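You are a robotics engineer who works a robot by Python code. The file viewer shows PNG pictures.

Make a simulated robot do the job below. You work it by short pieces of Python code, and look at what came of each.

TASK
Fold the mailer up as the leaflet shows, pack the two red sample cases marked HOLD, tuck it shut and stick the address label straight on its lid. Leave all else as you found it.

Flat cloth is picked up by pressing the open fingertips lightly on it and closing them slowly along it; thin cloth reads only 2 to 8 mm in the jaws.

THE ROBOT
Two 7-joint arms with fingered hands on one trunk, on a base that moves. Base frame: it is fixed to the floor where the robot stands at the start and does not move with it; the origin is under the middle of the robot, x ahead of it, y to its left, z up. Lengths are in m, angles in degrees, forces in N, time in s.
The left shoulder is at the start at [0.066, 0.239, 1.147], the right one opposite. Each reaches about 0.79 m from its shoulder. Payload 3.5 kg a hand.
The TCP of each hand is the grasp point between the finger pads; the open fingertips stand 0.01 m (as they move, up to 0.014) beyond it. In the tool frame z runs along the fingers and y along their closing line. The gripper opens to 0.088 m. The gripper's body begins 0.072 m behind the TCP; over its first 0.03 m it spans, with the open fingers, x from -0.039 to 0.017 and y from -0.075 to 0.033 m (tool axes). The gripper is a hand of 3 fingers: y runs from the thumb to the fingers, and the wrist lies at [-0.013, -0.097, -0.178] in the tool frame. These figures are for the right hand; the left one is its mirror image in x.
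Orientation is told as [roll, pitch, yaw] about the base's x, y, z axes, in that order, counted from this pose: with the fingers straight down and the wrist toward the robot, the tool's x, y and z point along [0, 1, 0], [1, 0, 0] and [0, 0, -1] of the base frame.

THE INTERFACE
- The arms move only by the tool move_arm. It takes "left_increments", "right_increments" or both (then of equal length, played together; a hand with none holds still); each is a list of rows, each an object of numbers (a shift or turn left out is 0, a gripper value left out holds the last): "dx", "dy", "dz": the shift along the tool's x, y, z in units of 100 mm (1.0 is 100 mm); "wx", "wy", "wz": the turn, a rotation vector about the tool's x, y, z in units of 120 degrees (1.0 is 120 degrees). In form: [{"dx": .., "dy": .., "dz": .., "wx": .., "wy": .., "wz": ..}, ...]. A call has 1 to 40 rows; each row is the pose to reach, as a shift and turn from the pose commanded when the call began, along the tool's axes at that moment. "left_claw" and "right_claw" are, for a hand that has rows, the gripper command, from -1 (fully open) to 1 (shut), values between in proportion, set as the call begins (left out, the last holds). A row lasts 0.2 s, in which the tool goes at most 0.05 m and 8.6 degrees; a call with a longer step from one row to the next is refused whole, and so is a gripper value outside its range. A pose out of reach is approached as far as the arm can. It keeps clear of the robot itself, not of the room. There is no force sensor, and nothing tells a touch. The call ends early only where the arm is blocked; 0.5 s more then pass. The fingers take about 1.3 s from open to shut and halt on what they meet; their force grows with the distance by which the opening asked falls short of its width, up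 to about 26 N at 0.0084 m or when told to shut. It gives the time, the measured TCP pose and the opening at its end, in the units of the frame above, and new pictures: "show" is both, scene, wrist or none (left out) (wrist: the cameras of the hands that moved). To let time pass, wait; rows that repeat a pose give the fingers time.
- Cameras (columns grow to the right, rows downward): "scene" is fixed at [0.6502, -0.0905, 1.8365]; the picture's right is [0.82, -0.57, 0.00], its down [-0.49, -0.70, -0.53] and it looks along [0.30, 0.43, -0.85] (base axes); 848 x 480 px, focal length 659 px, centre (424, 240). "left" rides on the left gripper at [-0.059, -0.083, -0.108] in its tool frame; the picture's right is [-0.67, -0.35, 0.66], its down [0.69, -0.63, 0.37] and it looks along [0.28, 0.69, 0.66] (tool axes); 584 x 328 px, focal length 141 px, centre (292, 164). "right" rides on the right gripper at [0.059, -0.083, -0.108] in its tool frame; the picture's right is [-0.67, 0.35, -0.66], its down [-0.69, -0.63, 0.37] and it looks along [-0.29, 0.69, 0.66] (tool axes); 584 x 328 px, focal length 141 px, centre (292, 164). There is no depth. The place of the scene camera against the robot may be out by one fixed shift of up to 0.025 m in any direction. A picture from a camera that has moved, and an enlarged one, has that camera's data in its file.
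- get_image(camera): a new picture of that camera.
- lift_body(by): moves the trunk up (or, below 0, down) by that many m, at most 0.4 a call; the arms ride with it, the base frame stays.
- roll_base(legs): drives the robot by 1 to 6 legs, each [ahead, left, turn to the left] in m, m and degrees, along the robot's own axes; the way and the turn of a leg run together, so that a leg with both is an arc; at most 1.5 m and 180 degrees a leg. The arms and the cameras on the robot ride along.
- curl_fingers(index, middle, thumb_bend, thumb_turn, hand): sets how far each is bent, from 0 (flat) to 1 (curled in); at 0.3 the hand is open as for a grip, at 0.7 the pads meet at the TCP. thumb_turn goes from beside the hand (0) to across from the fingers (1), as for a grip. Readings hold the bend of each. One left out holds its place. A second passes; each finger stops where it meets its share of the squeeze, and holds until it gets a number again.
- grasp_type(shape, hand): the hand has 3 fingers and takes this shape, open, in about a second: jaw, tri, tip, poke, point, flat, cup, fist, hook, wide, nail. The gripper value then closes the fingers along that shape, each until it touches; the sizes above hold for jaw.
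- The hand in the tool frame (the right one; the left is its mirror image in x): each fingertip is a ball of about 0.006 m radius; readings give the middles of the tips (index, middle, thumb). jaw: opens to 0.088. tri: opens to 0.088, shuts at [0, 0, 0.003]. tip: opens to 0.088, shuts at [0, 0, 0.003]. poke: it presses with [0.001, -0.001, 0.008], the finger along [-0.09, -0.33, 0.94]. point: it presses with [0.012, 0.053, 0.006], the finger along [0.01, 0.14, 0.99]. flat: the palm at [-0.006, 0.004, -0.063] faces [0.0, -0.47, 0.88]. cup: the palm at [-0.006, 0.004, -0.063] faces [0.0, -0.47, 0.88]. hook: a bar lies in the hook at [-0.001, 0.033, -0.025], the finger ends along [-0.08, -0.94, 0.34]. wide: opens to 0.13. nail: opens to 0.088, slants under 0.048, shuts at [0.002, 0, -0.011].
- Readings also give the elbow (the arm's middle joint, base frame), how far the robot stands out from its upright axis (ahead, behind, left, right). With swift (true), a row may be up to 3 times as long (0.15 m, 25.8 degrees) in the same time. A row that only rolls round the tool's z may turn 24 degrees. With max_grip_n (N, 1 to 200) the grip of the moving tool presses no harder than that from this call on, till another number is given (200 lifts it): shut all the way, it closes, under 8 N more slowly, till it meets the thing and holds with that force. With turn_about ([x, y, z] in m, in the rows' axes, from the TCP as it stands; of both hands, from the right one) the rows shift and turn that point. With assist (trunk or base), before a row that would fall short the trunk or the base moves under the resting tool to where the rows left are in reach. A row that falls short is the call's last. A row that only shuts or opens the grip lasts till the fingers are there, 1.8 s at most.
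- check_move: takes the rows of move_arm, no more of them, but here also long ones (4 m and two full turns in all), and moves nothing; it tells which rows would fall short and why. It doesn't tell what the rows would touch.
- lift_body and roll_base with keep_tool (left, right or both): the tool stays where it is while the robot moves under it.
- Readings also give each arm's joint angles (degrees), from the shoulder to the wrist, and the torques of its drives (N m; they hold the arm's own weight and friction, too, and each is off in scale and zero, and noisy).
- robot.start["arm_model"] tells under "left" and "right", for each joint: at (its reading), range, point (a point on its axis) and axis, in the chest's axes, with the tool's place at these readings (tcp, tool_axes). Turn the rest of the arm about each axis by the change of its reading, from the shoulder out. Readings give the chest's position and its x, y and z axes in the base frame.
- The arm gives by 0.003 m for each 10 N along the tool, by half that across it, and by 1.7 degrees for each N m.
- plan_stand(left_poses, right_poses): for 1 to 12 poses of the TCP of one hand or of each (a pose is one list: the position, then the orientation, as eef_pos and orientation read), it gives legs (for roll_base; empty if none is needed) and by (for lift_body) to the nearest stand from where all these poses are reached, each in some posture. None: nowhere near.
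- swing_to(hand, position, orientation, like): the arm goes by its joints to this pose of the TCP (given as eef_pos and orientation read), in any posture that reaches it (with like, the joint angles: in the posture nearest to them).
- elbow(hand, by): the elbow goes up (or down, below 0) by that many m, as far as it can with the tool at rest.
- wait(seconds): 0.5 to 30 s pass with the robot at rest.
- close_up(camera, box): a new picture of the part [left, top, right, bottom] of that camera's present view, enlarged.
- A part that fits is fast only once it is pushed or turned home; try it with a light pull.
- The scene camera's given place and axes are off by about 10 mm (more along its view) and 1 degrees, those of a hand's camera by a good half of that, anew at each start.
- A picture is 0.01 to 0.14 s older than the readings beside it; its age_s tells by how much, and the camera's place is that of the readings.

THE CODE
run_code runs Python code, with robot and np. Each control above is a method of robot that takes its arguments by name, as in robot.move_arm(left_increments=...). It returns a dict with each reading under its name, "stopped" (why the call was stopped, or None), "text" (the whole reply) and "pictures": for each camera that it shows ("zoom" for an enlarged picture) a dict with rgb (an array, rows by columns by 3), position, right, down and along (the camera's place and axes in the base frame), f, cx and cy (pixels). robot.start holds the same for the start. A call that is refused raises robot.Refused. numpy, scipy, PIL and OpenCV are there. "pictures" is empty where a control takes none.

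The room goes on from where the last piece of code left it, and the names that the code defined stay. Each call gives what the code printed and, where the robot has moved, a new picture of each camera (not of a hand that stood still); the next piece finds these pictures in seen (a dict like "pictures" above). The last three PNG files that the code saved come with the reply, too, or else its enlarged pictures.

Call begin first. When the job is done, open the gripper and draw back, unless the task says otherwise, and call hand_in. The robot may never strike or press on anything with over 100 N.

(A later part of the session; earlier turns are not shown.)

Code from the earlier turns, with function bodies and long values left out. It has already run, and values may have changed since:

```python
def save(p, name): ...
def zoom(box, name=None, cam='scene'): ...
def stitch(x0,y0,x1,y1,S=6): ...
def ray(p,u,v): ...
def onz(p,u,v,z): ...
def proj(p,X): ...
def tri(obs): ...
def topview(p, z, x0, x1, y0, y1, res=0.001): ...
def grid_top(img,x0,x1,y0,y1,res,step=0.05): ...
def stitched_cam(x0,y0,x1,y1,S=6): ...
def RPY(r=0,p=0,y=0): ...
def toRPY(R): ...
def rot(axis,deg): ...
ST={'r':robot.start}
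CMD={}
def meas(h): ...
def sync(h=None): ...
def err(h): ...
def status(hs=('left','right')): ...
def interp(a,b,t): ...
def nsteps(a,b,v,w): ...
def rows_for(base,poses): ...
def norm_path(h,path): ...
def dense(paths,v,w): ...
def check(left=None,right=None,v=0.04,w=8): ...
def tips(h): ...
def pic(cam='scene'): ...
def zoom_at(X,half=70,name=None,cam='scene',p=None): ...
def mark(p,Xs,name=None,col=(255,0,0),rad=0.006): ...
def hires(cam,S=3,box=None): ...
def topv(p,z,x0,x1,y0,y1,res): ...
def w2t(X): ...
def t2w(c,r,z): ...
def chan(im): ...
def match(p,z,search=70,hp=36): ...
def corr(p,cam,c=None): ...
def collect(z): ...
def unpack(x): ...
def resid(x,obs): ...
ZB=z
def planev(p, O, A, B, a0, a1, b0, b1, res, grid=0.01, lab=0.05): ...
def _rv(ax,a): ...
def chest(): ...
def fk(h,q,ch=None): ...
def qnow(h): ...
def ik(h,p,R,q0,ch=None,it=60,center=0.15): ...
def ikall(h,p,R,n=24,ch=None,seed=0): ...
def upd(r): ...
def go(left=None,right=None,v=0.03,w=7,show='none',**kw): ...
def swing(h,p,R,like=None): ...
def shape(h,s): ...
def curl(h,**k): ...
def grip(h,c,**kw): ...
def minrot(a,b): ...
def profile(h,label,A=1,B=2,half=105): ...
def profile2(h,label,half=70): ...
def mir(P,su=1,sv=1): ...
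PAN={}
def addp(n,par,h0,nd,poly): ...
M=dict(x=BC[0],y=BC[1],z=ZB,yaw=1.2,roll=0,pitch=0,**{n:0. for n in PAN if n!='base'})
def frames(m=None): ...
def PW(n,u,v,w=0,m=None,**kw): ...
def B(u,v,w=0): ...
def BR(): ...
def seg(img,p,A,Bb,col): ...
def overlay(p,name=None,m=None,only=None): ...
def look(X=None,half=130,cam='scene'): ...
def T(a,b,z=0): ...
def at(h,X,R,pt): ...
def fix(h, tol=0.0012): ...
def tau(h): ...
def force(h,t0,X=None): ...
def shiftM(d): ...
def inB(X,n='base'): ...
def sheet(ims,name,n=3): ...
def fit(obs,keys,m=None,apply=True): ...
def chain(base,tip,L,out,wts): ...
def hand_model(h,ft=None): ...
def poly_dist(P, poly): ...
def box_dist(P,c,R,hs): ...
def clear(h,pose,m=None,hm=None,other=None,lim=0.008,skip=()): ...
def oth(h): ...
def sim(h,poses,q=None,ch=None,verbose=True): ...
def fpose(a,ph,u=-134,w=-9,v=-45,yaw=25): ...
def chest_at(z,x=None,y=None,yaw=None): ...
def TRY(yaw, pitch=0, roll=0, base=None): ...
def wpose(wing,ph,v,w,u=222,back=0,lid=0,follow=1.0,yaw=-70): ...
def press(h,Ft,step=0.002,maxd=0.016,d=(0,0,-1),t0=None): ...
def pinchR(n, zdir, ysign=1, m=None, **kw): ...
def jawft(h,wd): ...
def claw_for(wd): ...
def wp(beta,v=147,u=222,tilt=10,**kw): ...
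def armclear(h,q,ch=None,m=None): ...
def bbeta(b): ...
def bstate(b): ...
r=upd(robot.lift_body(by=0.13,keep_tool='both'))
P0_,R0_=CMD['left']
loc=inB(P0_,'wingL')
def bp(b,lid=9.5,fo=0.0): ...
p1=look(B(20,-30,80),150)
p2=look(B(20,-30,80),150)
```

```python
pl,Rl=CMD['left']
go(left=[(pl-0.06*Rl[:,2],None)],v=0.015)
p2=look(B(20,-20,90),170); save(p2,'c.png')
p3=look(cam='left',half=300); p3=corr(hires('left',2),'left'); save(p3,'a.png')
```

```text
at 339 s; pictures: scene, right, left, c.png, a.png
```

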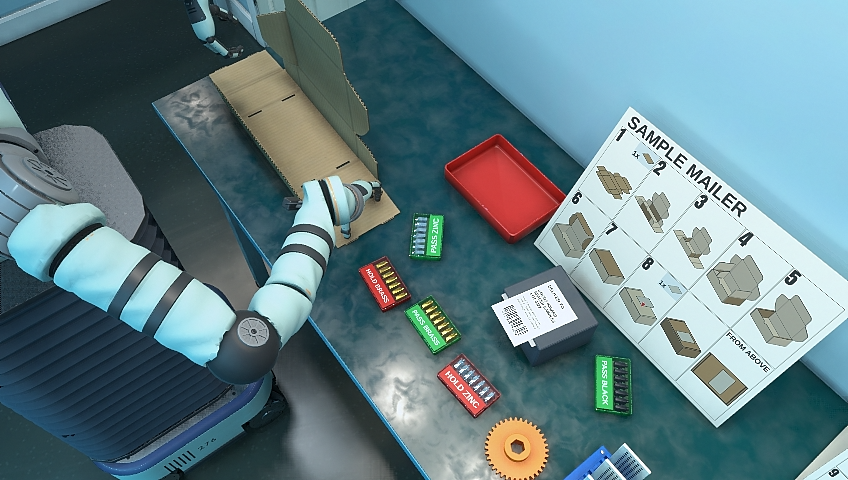

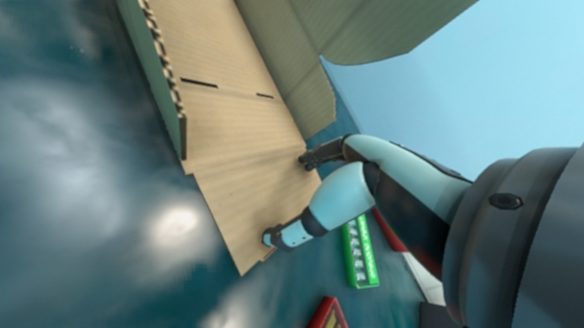

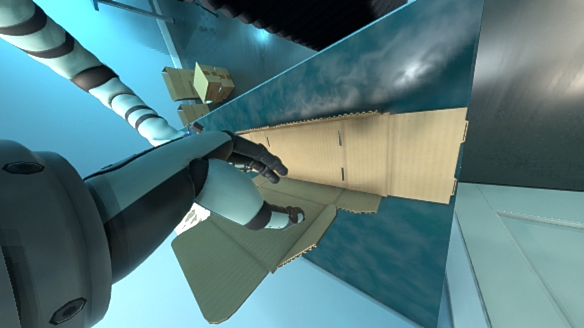

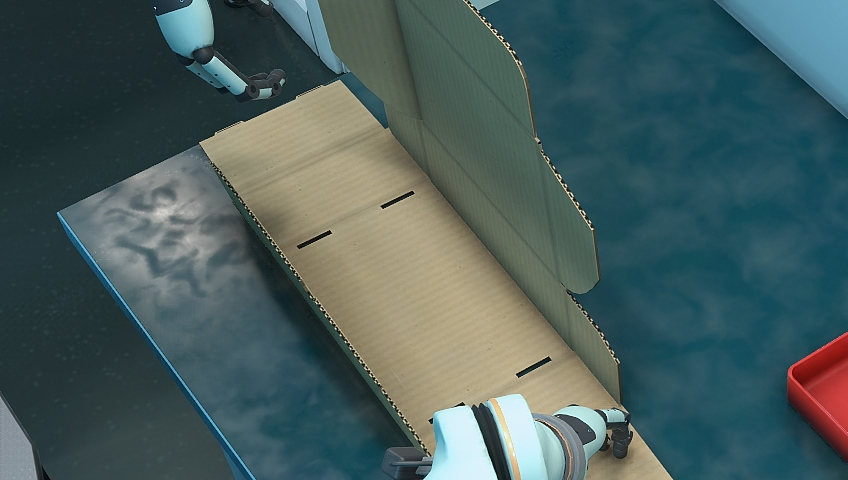

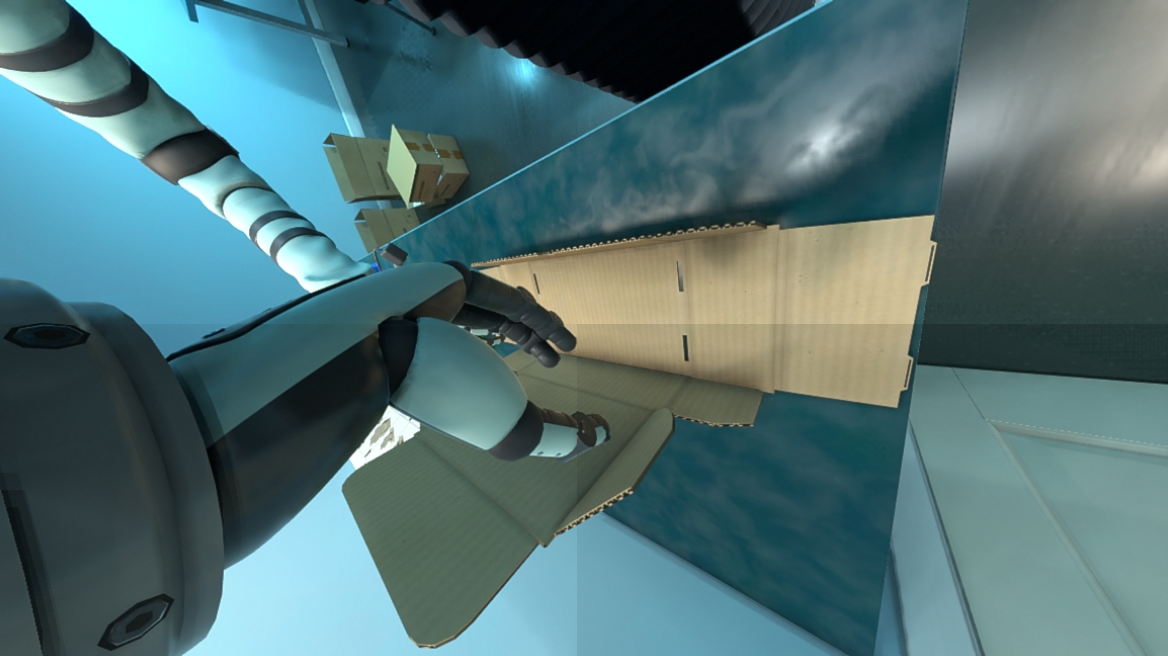

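```python
fit([(p2,'base',(-39.5,109.6),(314,239.5)),(p2,'base',(39.5,109.6),(397.5,200)),(p2,'base',(39.5,-109.6),(533.5,367.5)),(p2,'inL',(68.5,267.7),(340,80)),(p2,'inL',(-68.5,267.7),(199,142)),
(p2,'wingR',(263,-169,-1.5),(593,227)),(p2,'beR',(129.5,-183,-1.5),(619,361)),(p2,'lid',(292,-105,-1.5),(537,140)),(p2,'front',(-147.5,-112,-1.5),(-147.5,0,-1.5),(385,397)),(p2,'front',(-147.5,20,-1.5),(-147.5,112,-1.5),(270,238)),
(p3,'beL',(129.5,183,-1.5),(753,425)),(p3,'feL',(-129.5,183,-1.5),(766,226)),(p3,'wingL',(263,169,-1.5),(560,532)),(p3,'wingL',(211,169,-1.5),(633,492)),(p3,'lid',(292,105,-1.5),(545,545)),(p3,'inL',(68.5,267.7),(898,407)),(p3,'inL',(-68.5,267.7),(934,215))],['x','y','yaw','back','lid','front','wingL'])
overlay(p3,'a.png')
```

```text
{'x': 0.9538, 'y': 0.7652, 'yaw': -2.2, 'back': 90.2, 'lid': -7.6, 'front': 84.4, 'wingL': 48.3} res mm [ -2.1   0.   -1.2   0.6  -5.5   2.7   1.9  -0.8   0.9  -1.6   8.2  -0.8  -7.3   6.4  14.5  -2.1   2.   -0.2  -3.4   1.   -6.8   1.9  29.2  -9.9  16.5 -33.3
   2.4  13.6  -4.5   3.6   1.2   3.2]
at 339 s; pictures: a.png
```

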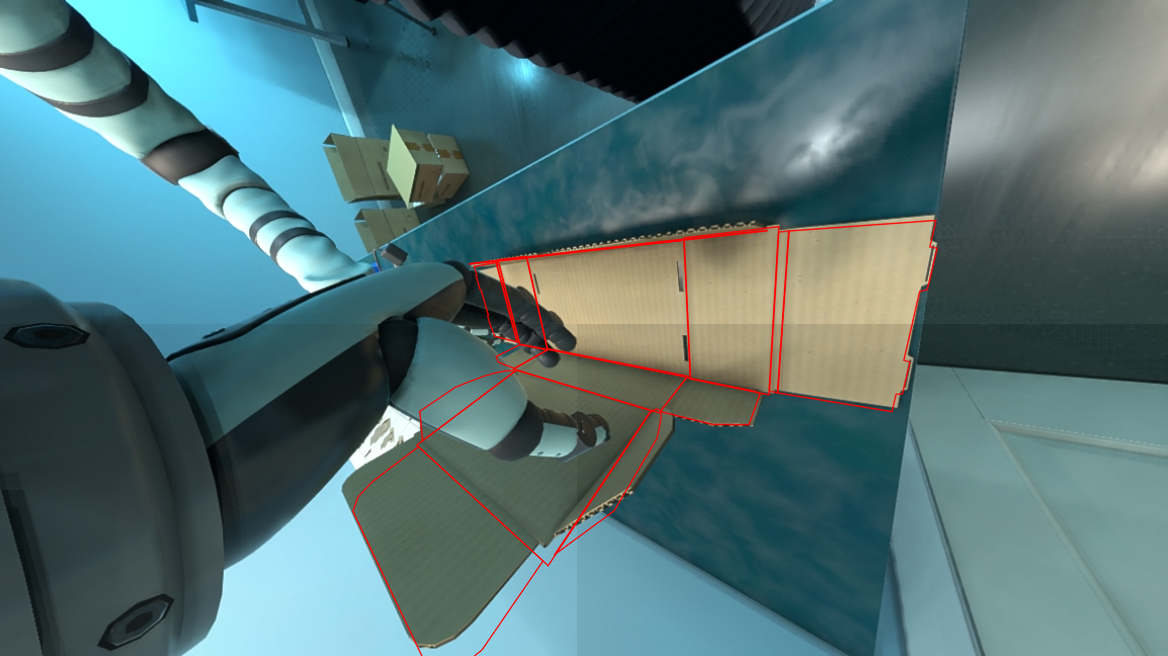

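```python
fit([(p2,'base',(-39.5,109.6),(314,239.5)),(p2,'base',(39.5,109.6),(397.5,200)),(p2,'base',(39.5,-109.6),(533.5,367.5)),(p2,'inL',(68.5,267.7),(340,80)),(p2,'inL',(-68.5,267.7),(199,142)),
(p2,'wingR',(263,-169,-1.5),(593,227)),(p2,'beR',(129.5,-183,-1.5),(619,361)),(p2,'lid',(292,-105,-1.5),(537,140)),(p2,'front',(-147.5,-112,-1.5),(-147.5,0,-1.5),(385,397)),(p2,'front',(-147.5,20,-1.5),(-147.5,112,-1.5),(270,238)),
(p3,'beL',(129.5,183,-1.5),(753,425)),(p3,'feL',(-129.5,183,-1.5),(766,226)),(p3,'wingL',(263,169,-1.5),(633,492)),(p3,'wingL',(211,169,-1.5),(673,418)),(p3,'lid',(292,105,-1.5),(545,545)),(p3,'inL',(68.5,267.7),(898,407)),(p3,'inL',(-68.5,267.7),(934,215))],['x','y','yaw','back','lid','front','wingL'])
overlay(p3,'a.png')
```

```text
{'x': 0.9585, 'y': 0.7664, 'yaw': -0.7, 'back': 91.3, 'lid': -0.1, 'front': 81.3, 'wingL': 43.9} res mm [-0.7 -0.9 -0.8 -1.5 -0.3 -2.2 -1.7 -1.6 -1.2 -0.3 -1.9  0.5 -2.1  0.6 -0.8  1.3 -1.7  0.9  0.4  0.9 -7.6 -1.4 -2.3 -2.4 -1.4  5.8 -0.8  2.   0.6  2.3  1.
  0.7]
at 339 s; pictures: a.png
```

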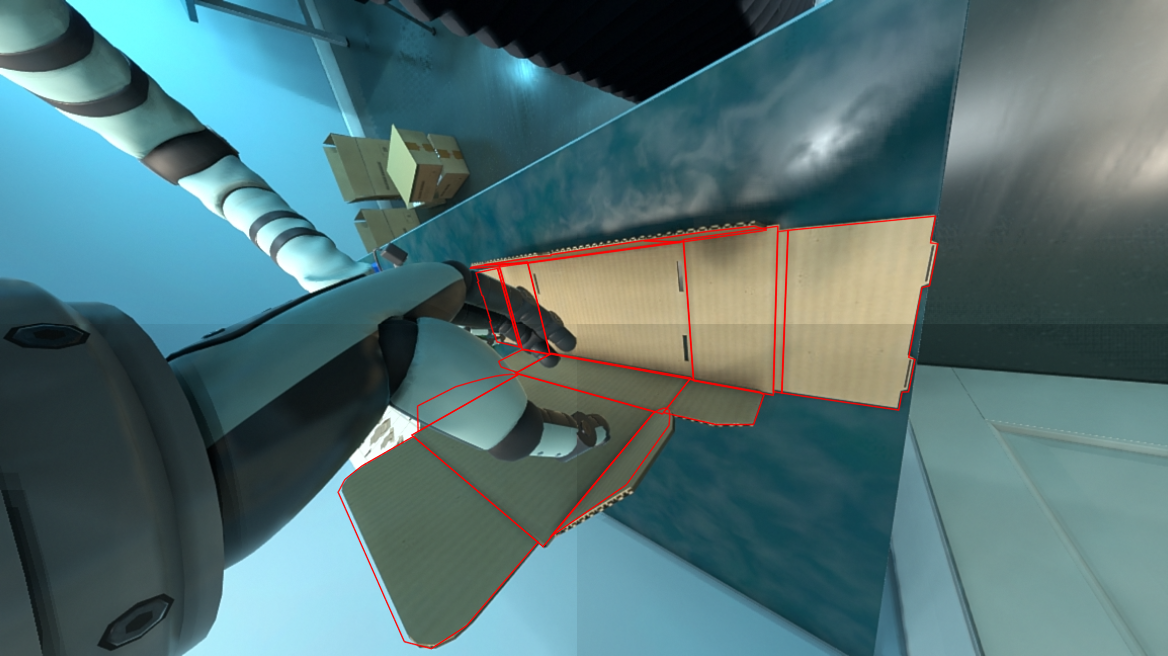

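```python
fit([(p2,'base',(-39.5,109.6),(314,239.5)),(p2,'base',(39.5,109.6),(397.5,200)),(p2,'base',(39.5,-109.6),(533.5,367.5)),(p2,'inL',(68.5,267.7),(340,80)),(p2,'inL',(-68.5,267.7),(199,142)),(p2,'wingR',(263,-169,-1.5),(593,227)),(p2,'beR',(129.5,-183,-1.5),(619,361)),(p2,'lid',(292,-105,-1.5),(537,140))],['x','y','yaw','back','lid'])
M['wingL']=41
def wt(w_,u=246,v=143,tilt=0): return (PW('wingL',u,v,-1.5,wingL=w_),pinchR('wingL',(-1,-0.0),ysign=-1,wingL=w_))
hm=hand_model('left',jawft('left',0.03))
path=[(CMD['left'][0]+[-0.03,0.03,0.04],TRY(-50)),wt(41,u=330,v=160),wt(41)]+[wt(a) for a in range(30,-41,-10)]
mg,Q=sim('left',path); print(check(left=path)[:200])
last=CMD['left']
for po in path[:3]:
    for t in (0.25,0.5,0.75,1): print(clear('left',interp(last,po,t),hm=hm,lim=0.015))
    last=po
hm=hand_model('left',jawft('left',0.003))
for a in (41,0,-40): print(a,clear('left',wt(a),dict(M,wingL=a),hm=hm,lim=0.02,skip=('wingL',)))
```

```text
{'x': 0.9581, 'y': 0.7652, 'yaw': -0.9, 'back': 88.4, 'lid': 3.4} res mm [-0.2 -0.3 -0.1 -0.8 -0.2 -1.1 -0.6 -1.  -0.3  0.   0.1  0.8  0.3  0.6  1.   1.6]
left worst margin 16 at pose 1 [  99.   48.  -81.  103.  107. -121.  156.] end [ 79.  52. -71.  87.  92. -55.  28.]
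every row is in reach
left fingertips at the last pose, as now bent (base frame): [[1.075, 0.876, 0.975], [1.085, 0.887, 0.975], [1.038, 0.914, 0.974]]
{}
{}
{}
{}
{}
{}
{}
{}
{}
{}
{'indexTip>wingL': 13.5, 'middleTip>wingL': 13.5, 'thumb>wingL': 14.6, 'thumbTip>wingL': 13.5}
{'indexTip>wingL': 13.5, 'middleTip>wingL': 13.5, 'thumb>wingL': 14.6, 'thumbTip>wingL': 13.5}
41 {}
0 {}
-40 {}
at 341 s; pictures: scene
```

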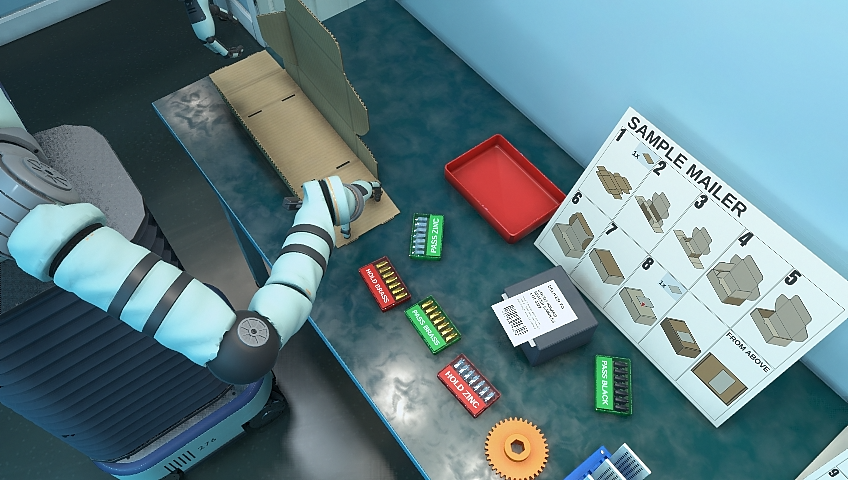

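```python
M.update(back=89.5,lid=1.7)
grip('left',claw_for(0.03))
go(left=path[:1]+[wt(41,u=330,v=160),wt(41,u=300,v=146)],v=0.025); fix('left')
go(left=wt(41),v=0.012)
overlay(look(meas('left')[0],130,'left'),'a.png')
grip('left',1.0,max_grip_n=24)
go(left=[wt(a) for a in range(35,-43,-7)],v=0.01,w=4); status(['left'])
overlay(look(meas('left')[0],130,'left'),'b.png',dict(M,wingL=-42))
p1=look(B(50,30,120),170); overlay(p1,'c.png',dict(M,wingL=-42))
```

```text
left pos [1.0574 0.896  0.978 ] ori [0.5, -1.1, -42.5] w 0.0 err mm [-1.4 -0.6  1.1] deg [-0.4  0.1  0.4] 
   q [69.3, 47.1, -54.4, 86.3, 90.3, -68.1, 25.6] elbow [0.7789, 1.1661, 1.1338]
at 364 s; pictures: scene, left, a.png, b.png, c.png
```

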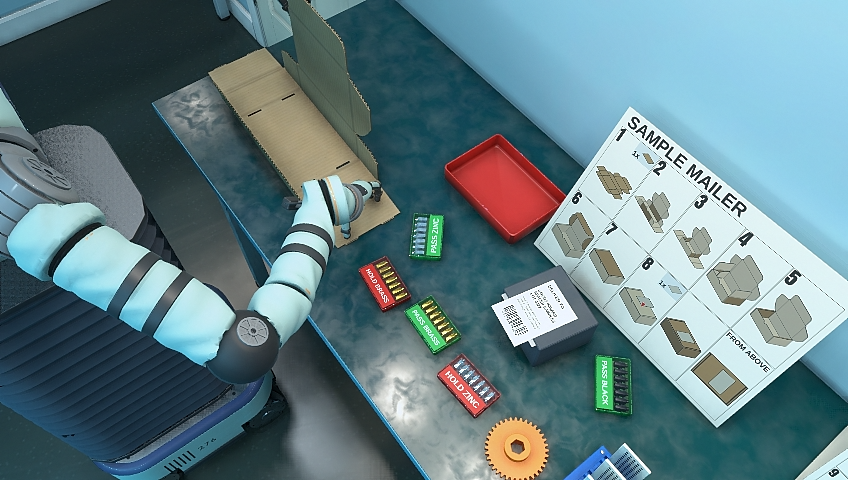

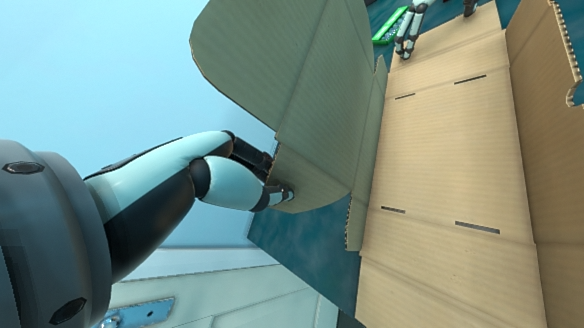

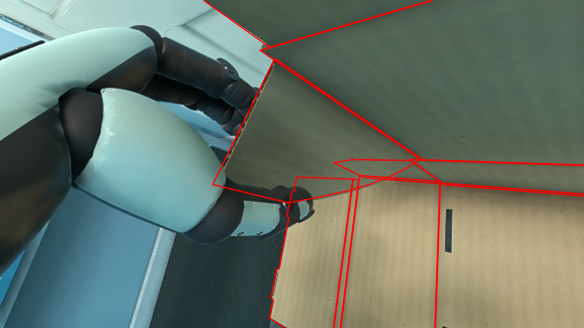

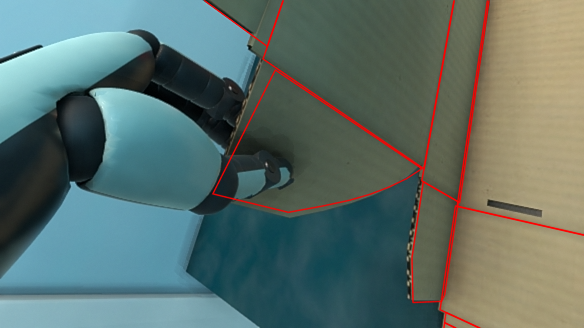

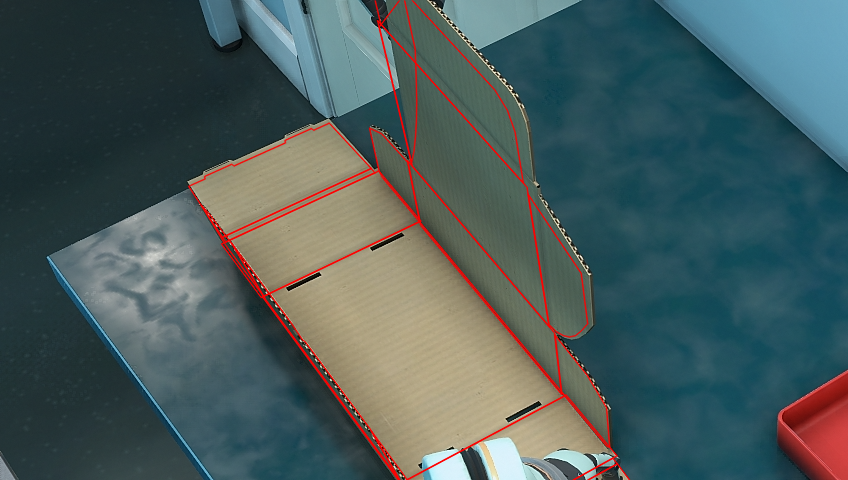

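```python
go(left=[wt(-46)]+[wt(a,u=245) for a in range(-35,1,7)],v=0.01,w=4)
grip('left',claw_for(0.035))
go(left=wt(0,u=310,v=150),v=0.015)
M['wingL']=0
p3=corr(hires('left',2),'left'); overlay(p3,'a.png')
p1=look(B(50,30,120),170); overlay(p1,'c.png')
```

```text
at 377 s; pictures: scene, left, a.png, c.png
```

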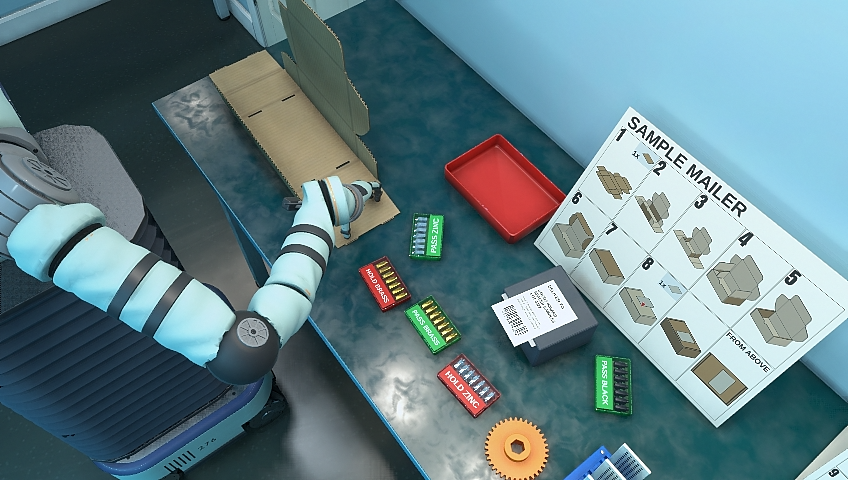

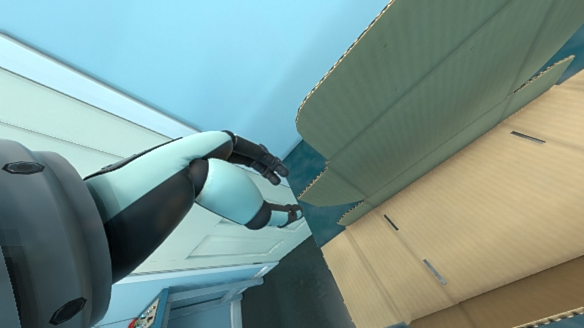

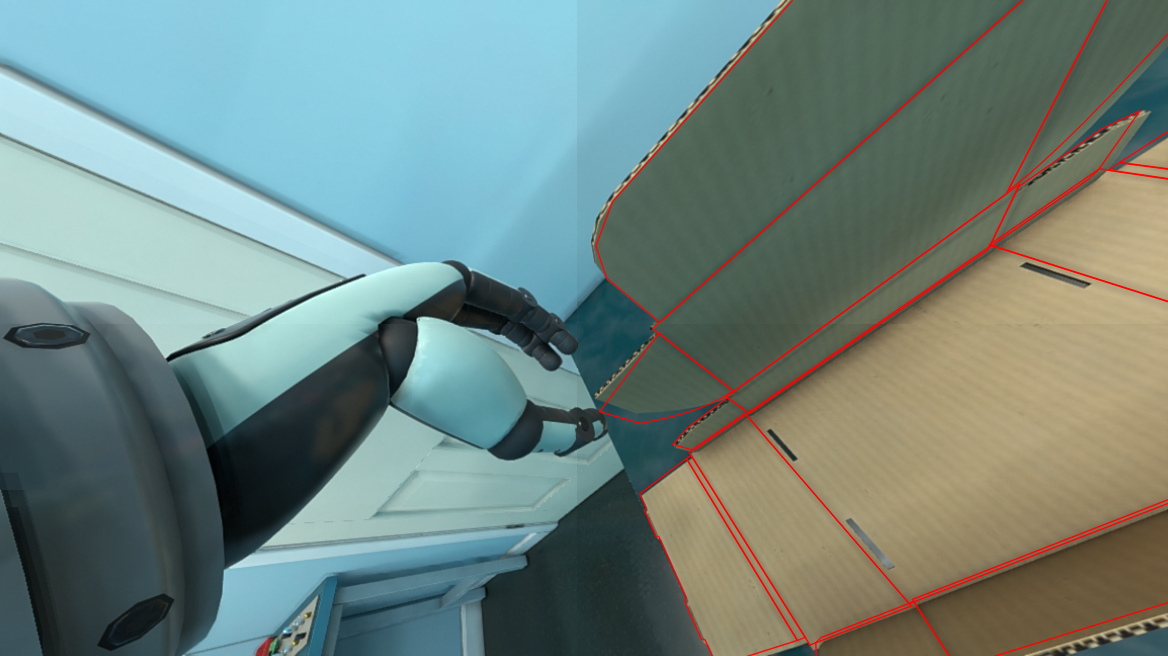

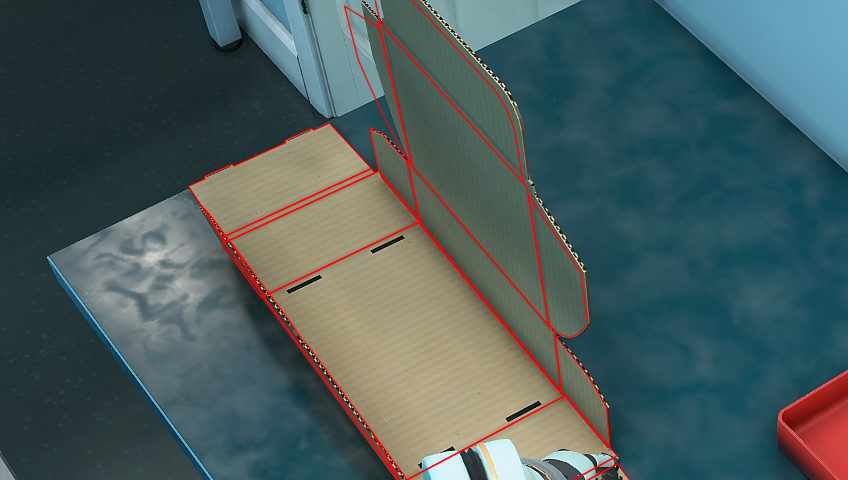

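```python
M['wingL']=-12
def pclear(h,pose,n,m,hm,parts=None):
    C,r,N=hm; P=pose[0]+C@pose[1].T; R,t=frames(m)[n]; d=poly_dist((P-t)@R,PAN[n]['poly'])-r
    if parts: d=np.where([any(a.startswith(p) for p in parts) for a in N],d,9)
    i=d.argmin(); return d[i],N[i]
def touch(h,pose,n,m,hm=None,gap=0.0,side=-1,parts=None,start=0.03):
    hm=hand_model(h) if hm is None else hm; nn=frames(m)[n][0][:,2]*side; s=start
    for _ in range(60):
        d,part=pclear(h,(pose[0]+nn*s,pose[1]),n,m,hm,parts)
        if d-gap<0.0001: break
        s-=max(d-gap,0.0001)
        if s<-0.04: raise RuntimeError('no touch')
    return (pose[0]+nn*s,pose[1])
def sweep(h,path,m=None,hm=None,lim=0.006,other=True,skip=()):
    last=CMD[h]; out={}; hm=hand_model(h) if hm is None else hm
    ot=oth('left' if h=='right' else 'right') if other is True else other
    for i,po in enumerate(norm_path(h,path)):
        k=nsteps(last,po,0.008,4)
        for j in range(k):
            for a,d in clear(h,interp(last,po,(j+1)/k),m,hm,ot,lim,skip).items():
                if a not in out or d<out[a][0]: out[a]=(d,i)
        last=po
    return out
pr=CMD['right'][0]
go(right=[(pr+[0,0,0.018],None)],v=0.005)
shape('left','jaw')
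HR4=(B(20,-48,14),TRY(70))
path=[(B(0,-200,50),TRY(50)),(B(5,-140,50),TRY(65)),(B(20,-48,50),TRY(70)),HR4]
print(sweep('right',path)); sim('right',path)
TJL=np.array(ST['r']['left_fingertips'][2])
def fl(a,gap=0): 
    m=dict(M,front=a); return touch('left',at('left',PW('front',-132,62,-9,m=m),TRY(0,-5),TJL),'front',m,gap=gap,parts=('thumb',))
lp=[(B(-20,150,200),TRY(0)),(fl(81,0.015)[0]+[0,0,0.06],TRY(0,-5)),fl(81,0.015)]
print(sweep('left',lp,other=(hand_model('right'),HR4))); sim('left',lp+[fl(127)])
for a in (100,127): print(clear('left',fl(a),dict(M,front=a),other=(hand_model('right'),HR4),lim=0.015),clear('right',HR4,dict(M,front=a),lim=0.015,skip=('base',)))
```

```text
{'middleTip>base': (5.2, 3)}
right worst margin 39 at pose 0 [ 39.  65. -51. 105.  73. -50.  24.] end [ 54.  38. -59.  84.  90. -56.  -8.]
{}
left worst margin 18 at pose 1 [  72.   50.  -69.  126.   73. -108.  123.] end [ 63.  35. -74. 105.  50. -95. 115.]
{'thumb>front': 0.0, 'thumbTip>front': 1.5} {'indexTip>table': 10.7, 'middle>table': 14.0, 'middleTip>table': 9.4, 'thumbTip>table': 11.8}
{'thumb>front': 2.1, 'thumbTip>front': -0.0, 'middle>back': 10.2, 'middle>lid': 10.3} {'indexTip>table': 10.7, 'middle>table': 14.0, 'middleTip>table': 9.4, 'thumbTip>table': 11.8}
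at 381 s; pictures: scene, right, left
```

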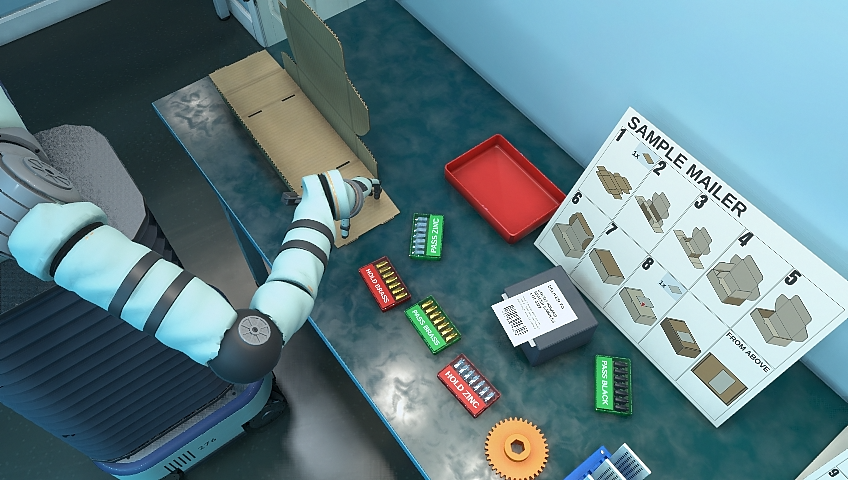

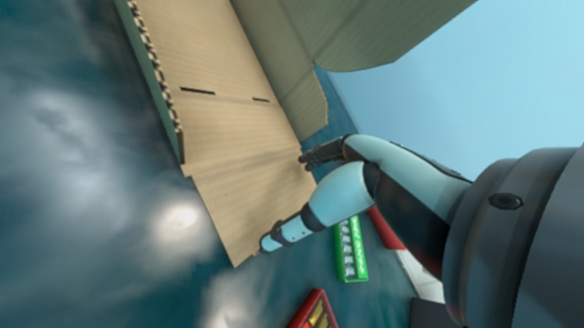

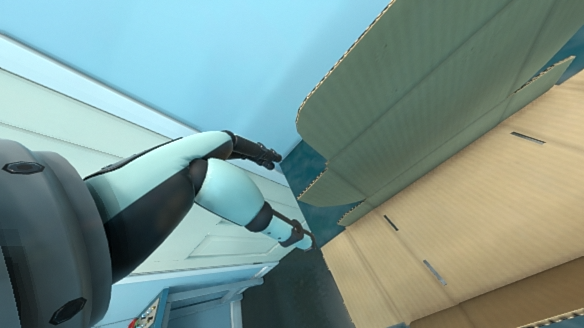

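```python
go(right=path,v=0.02); fix('right'); press('right',11,maxd=0.02)
go(left=[(CMD['left'][0]+[0,0,0.01],None),(B(-20,150,240),TRY(0))]+lp[1:],v=0.025); fix('left')
go(left=[fl(a) for a in (85,95,105,115,122,127)],v=0.006); status(['left'])
p3=corr(hires('left',2),'left'); overlay(p3,'a.png',dict(M,front=127))
p1=look(B(0,60,40),130); overlay(p1,'c.png',dict(M,front=127))
```

```text
right pressed 16.0 F [ 2.6  0.6 15.2] err [0.4 0.9 7.4] tips [[33.1, 1.6, 5.0], [45.5, -3.2, 3.2], [2.6, -94.3, 2.3]]
left pos [0.9632 0.8291 0.8621] ori [-0.2, -4.9, -0.8] w 0.0799 err mm [0.7 1.9 1.7] deg [-0.2  0.1  0. ] 
   q [68.3, 36.1, -79.4, 105.0, 52.5, -92.6, 118.4] elbow [0.7906, 1.1191, 1.0943]
at 402 s; pictures: scene, right, left, a.png, c.png
```

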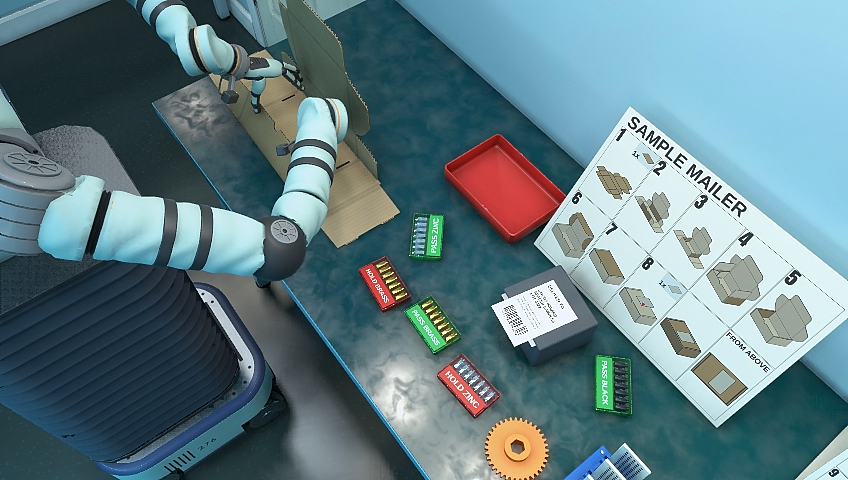

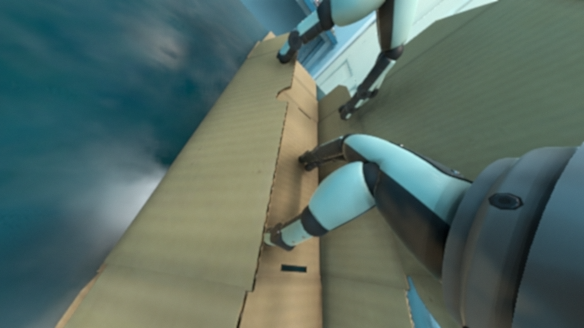

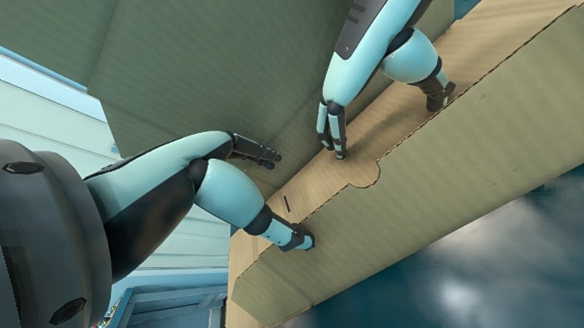

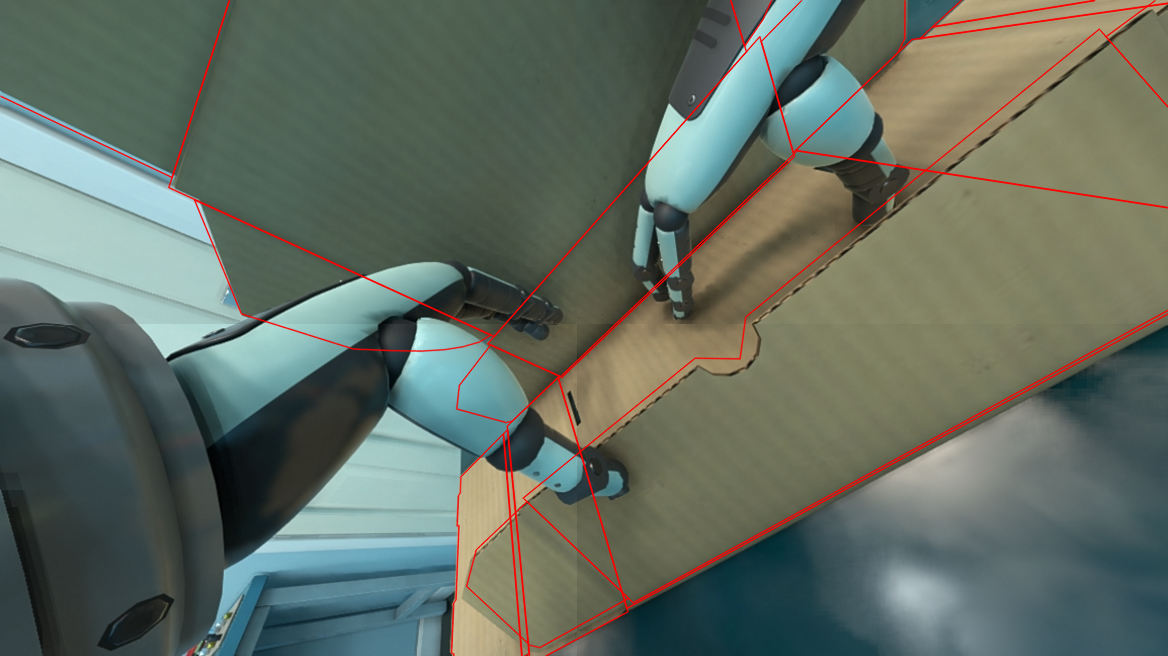

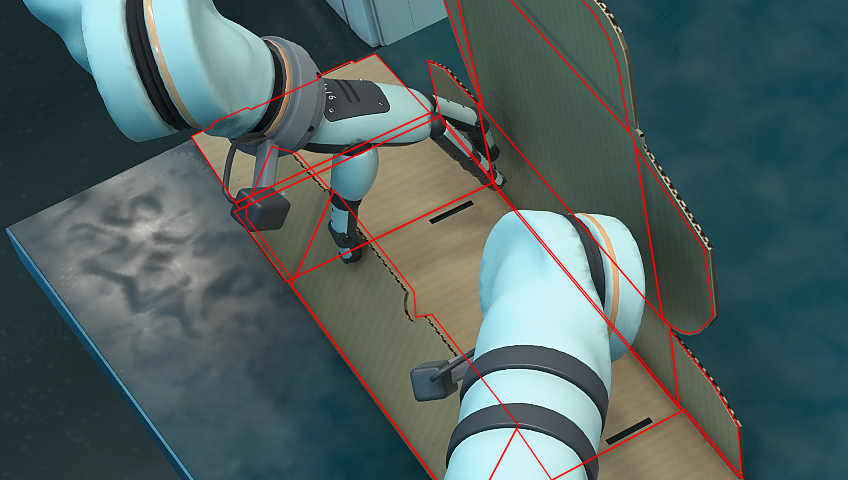

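```python
M['front']=126
fit([(p3,'front',(-147.5,-112,-3),(-147.5,-11,-3),(950,170)),(p3,'front',(-147.5,11,-3),(-147.5,112,-3),(650,408)),(p1,'front',(-147.5,11,-3),(-147.5,112,-3),(384,268))],['front'])
ex=128-M['front']
go(left=[fl(127+ex)],v=0.004)
go(left=[fl(a) for a in (120,110,100)]+[fl(90,0.012)],v=0.008)
M['front']=90
p3=corr(hires('left',2),'left'); overlay(p3,'a.png')
p1=look(B(0,60,40),130); overlay(p1,'c.png')
```

```text
{'front': 122.6} res mm [-0.1  0.   0.1]
at 412 s; pictures: scene, left, a.png, c.png
```

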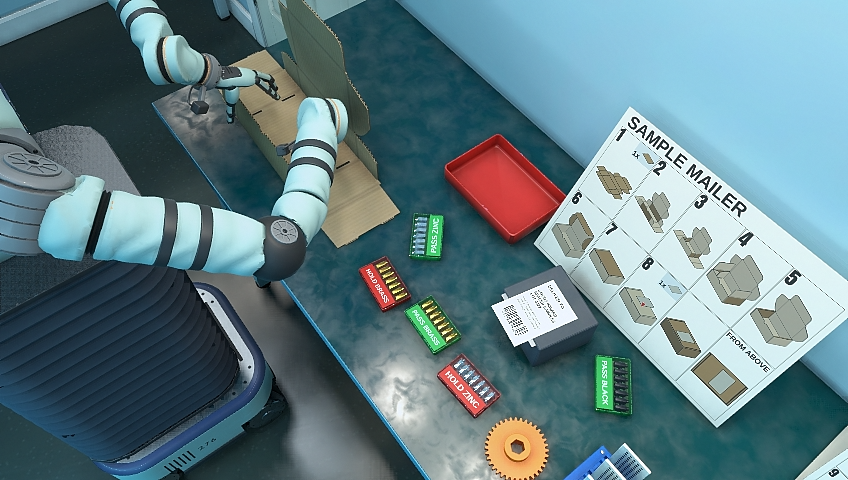

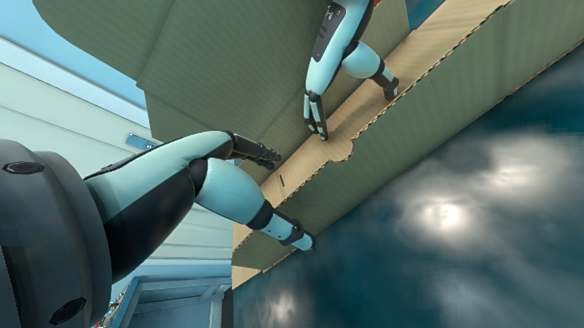

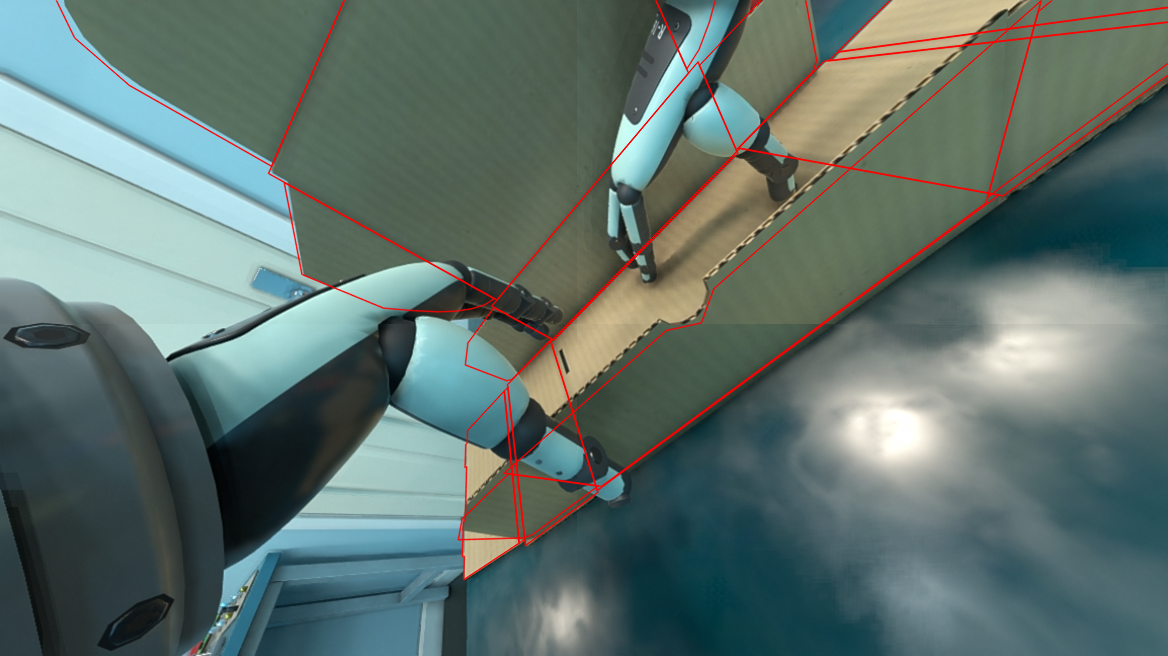

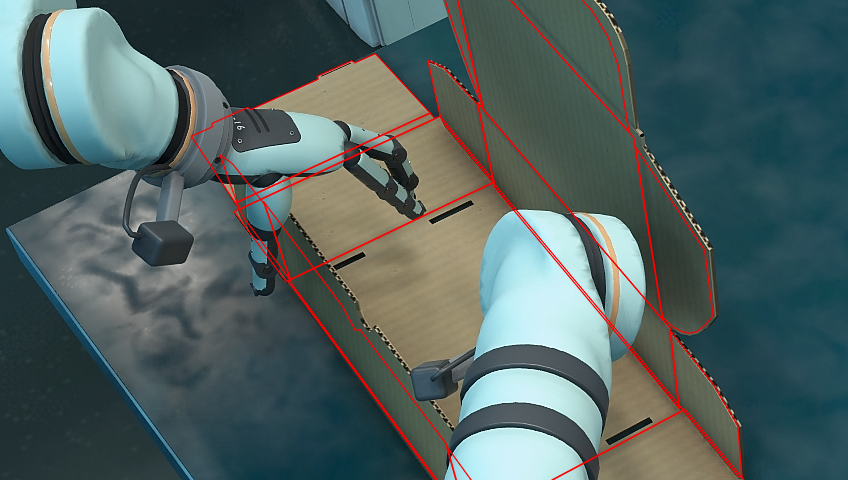

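```python
pa=look(B(-72,-112,35),100,'right'); overlay(pa,'a.png',only=('front','feR','base'))
pb=look(B(-72,-130,35),45); overlay(pb,'b.png',only=('front','feR','base'))
pc=look(B(-72,0,70),45,'left'); overlay(pc,'c.png',only=('front','feR','base'))
```

```text
at 416 s; pictures: a.png, b.png, c.png
```

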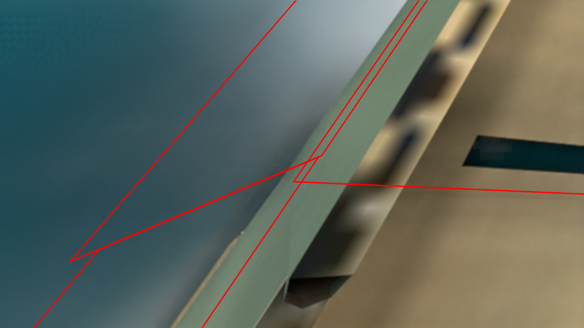

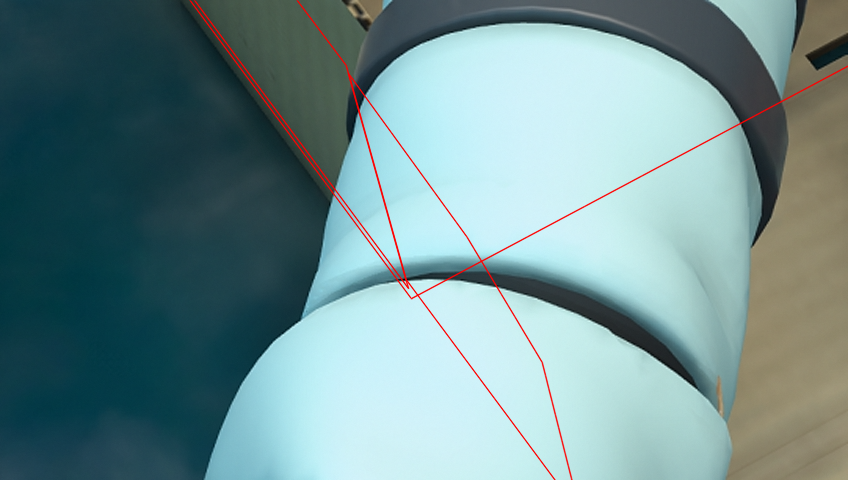

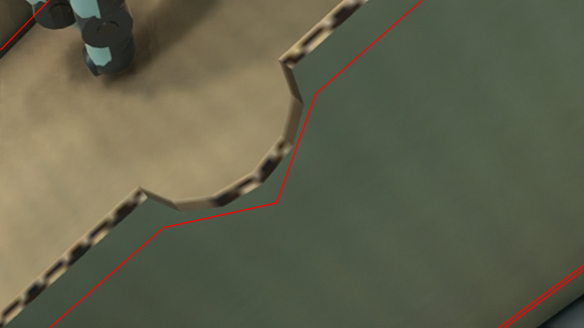

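```python
def onB(p,u,v,z): return inB(onz(p,u,v,ZB+z/1000))
print(inB(pa['position']))
for nm,pts,z in (('inner top',[(510,0),(353,275)],72),('outer top',[(460,0),(287,280)],72),('outer bottom',[(405,0),(243,230)],-2)):
    print(nm,[onB(pa,*q,z) for q in pts])
print('slot',onB(pa,470,151,0))
for z in (70,72,74): print(z,onB(pc,280,60,z),onB(pc,290,66,z),onB(pc,141,188,z))
print(inB(tri([(pc,141,188),(p1,361,302)])[0]),inB(tri([(pc,280,60),(p1,376,325)])[0]))
```

```text
[ -65.  -106.2  112.1]
inner top [array([-63.6, -98.4,  72. ]), array([ -63.7, -113.6,   72. ])]
outer top [array([-66.4, -99.1,  72. ]), array([ -66.2, -113.6,   72. ])]
outer bottom [array([-76.3, -88.4,  -2. ]), array([ -76.2, -121.8,   -2. ])]
slot [ -54.9 -110.5    0. ]
70 [-64.1 -11.8  70. ] [-65.9 -11.9  70. ] [-64.4  10.3  70. ]
72 [-65.9 -11.5  72. ] [-67.6 -11.6  72. ] [-66.2  10.1  72. ]
74 [-67.7 -11.2  74. ] [-69.4 -11.3  74. ] [-68.    9.9  74. ]
[-62.3  10.7  68.3] [-63.9 -11.6  70.2]
at 416 s; pictures: none, as the robot has not moved
```

```python
for n in PAN: PAN[n]['h'][2]=-0.0008
M['front']=97.7
def fli(a,gap=0): 
    m=dict(M,front=a); return touch('left',at('left',PW('front',-130,62,7,m=m),TRY(-10,-5),TJL),'front',m,gap=gap,parts=('thumb',),side=1)
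p_=CMD['left'][0]; q_=fli(97.7,0.008)
lp=[(p_+[0,0,0.035],None),(q_[0]+[0,0,0.035],q_[1]),q_]
print(sweep('left',lp)); sim('left',lp+[fli(60)]); print(clear('left',fli(60),dict(M,front=60),other=oth('right')))
go(left=lp,v=0.015)
def front_angle(p,px):
    u=np.mean([onB(p,*q,72)[0] for q in px]); return 90+np.degrees(np.arcsin((u+73.5)/73.2))
go(left=[fli(a) for a in (90,80,70,60)],v=0.007)
pa=look(B(-95,-112,35),140,'right'); overlay(pa,'a.png',dict(M,front=60),only=('front','feR','base'))
go(left=[fli(a) for a in (70,80)]+[fli(95,0.008)],v=0.008)
pb=look(B(-72,-112,35),100,'right'); overlay(pb,'b.png',dict(M,front=90),only=('front','feR','base'))
```

```text
{'thumbTip>front': (5.7, 2)}
Traceback (most recent call last):
  File "code65", line 8, in <module>
    print(sweep('left',lp)); sim('left',lp+[fli(60)]); print(clear('left',fli(60),dict(M,front=60),other=oth('right')))
                             ~~~^^^^^^^^^^^^^^^^^^^^^
  File "code34", line 57, in sim
    k=nsteps(last,po,0.04,12)
  File "code6", line 31, in nsteps
    d=np.linalg.norm(b[0]-a[0]); an=np.degrees(np.linalg.norm(Rot.from_matrix(a[1].T@b[1]).as_rotvec()))
                                                                              ~~~~~~^~~~~
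ValueError: matmul: Input operand 1 does not have enough dimensions (has 0, gufunc core with signature (n?,k),(k,m?)->(n?,m?) requires 1)
at 416 s; pictures: none, as the robot has not moved
```

```python
_sim=sim
def sim(h,poses,**k): return _sim(h,norm_path(h,poses),**k)
sim('left',lp+[fli(60)]); print(clear('left',fli(60),dict(M,front=60),other=oth('right')))
go(left=lp,v=0.015)
go(left=[fli(a) for a in (90,80,70,60)],v=0.007)
pa=look(B(-95,-112,35),140,'right'); overlay(pa,'a.png',dict(M,front=60),only=('front','feR','base'))
go(left=[fli(a) for a in (70,80)]+[fli(95,0.008)],v=0.008)
pb=look(B(-72,-112,35),100,'right'); overlay(pb,'b.png',dict(M,front=90),only=('front','feR','base'))
```

```text
left worst margin 25 at pose 0 [  67.   38.  -76.  119.   60. -109.  128.] end [ 60.  38. -75. 115.  47. -94. 110.]
{'thumb>front': 3.8, 'thumbTip>front': -0.0}
at 427 s; pictures: scene, left, a.png, b.png
```

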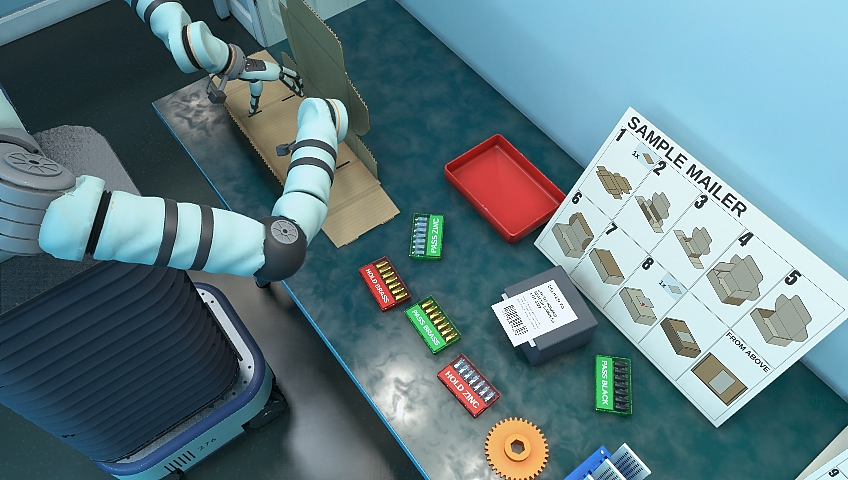

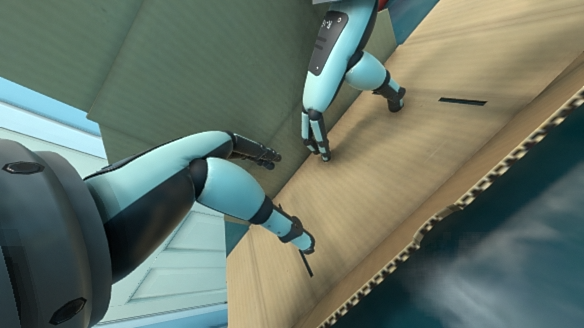

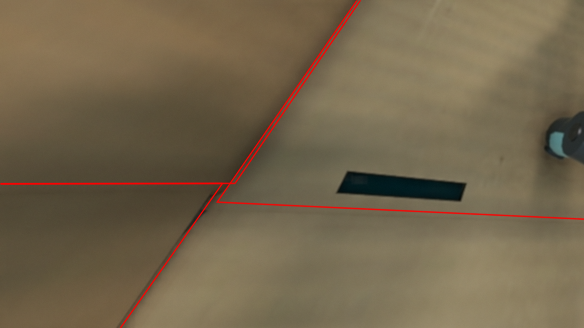

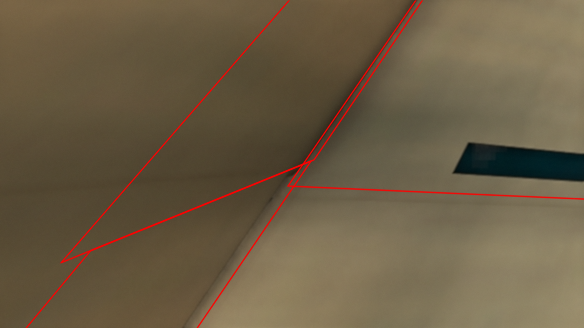

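```python
pl_=corr(seen['left'],'left'); ps_=look(B(-60,40,40),110); save(ps_,'a.png')
M['front']=72
fit([(pl_,'front',(-147.5,11,-1.3),(-147.5,112,-1.3),(370,285)),(pl_,'front',(-147.5,-11,-1.3),(-147.5,-112,-1.3),(520,150))],['front'])
overlay(ps_,'a.png',only=('front','feL','feR'))
```

```text
{'front': 71.9} res mm [-0. -0.]
at 429 s; pictures: a.png
```

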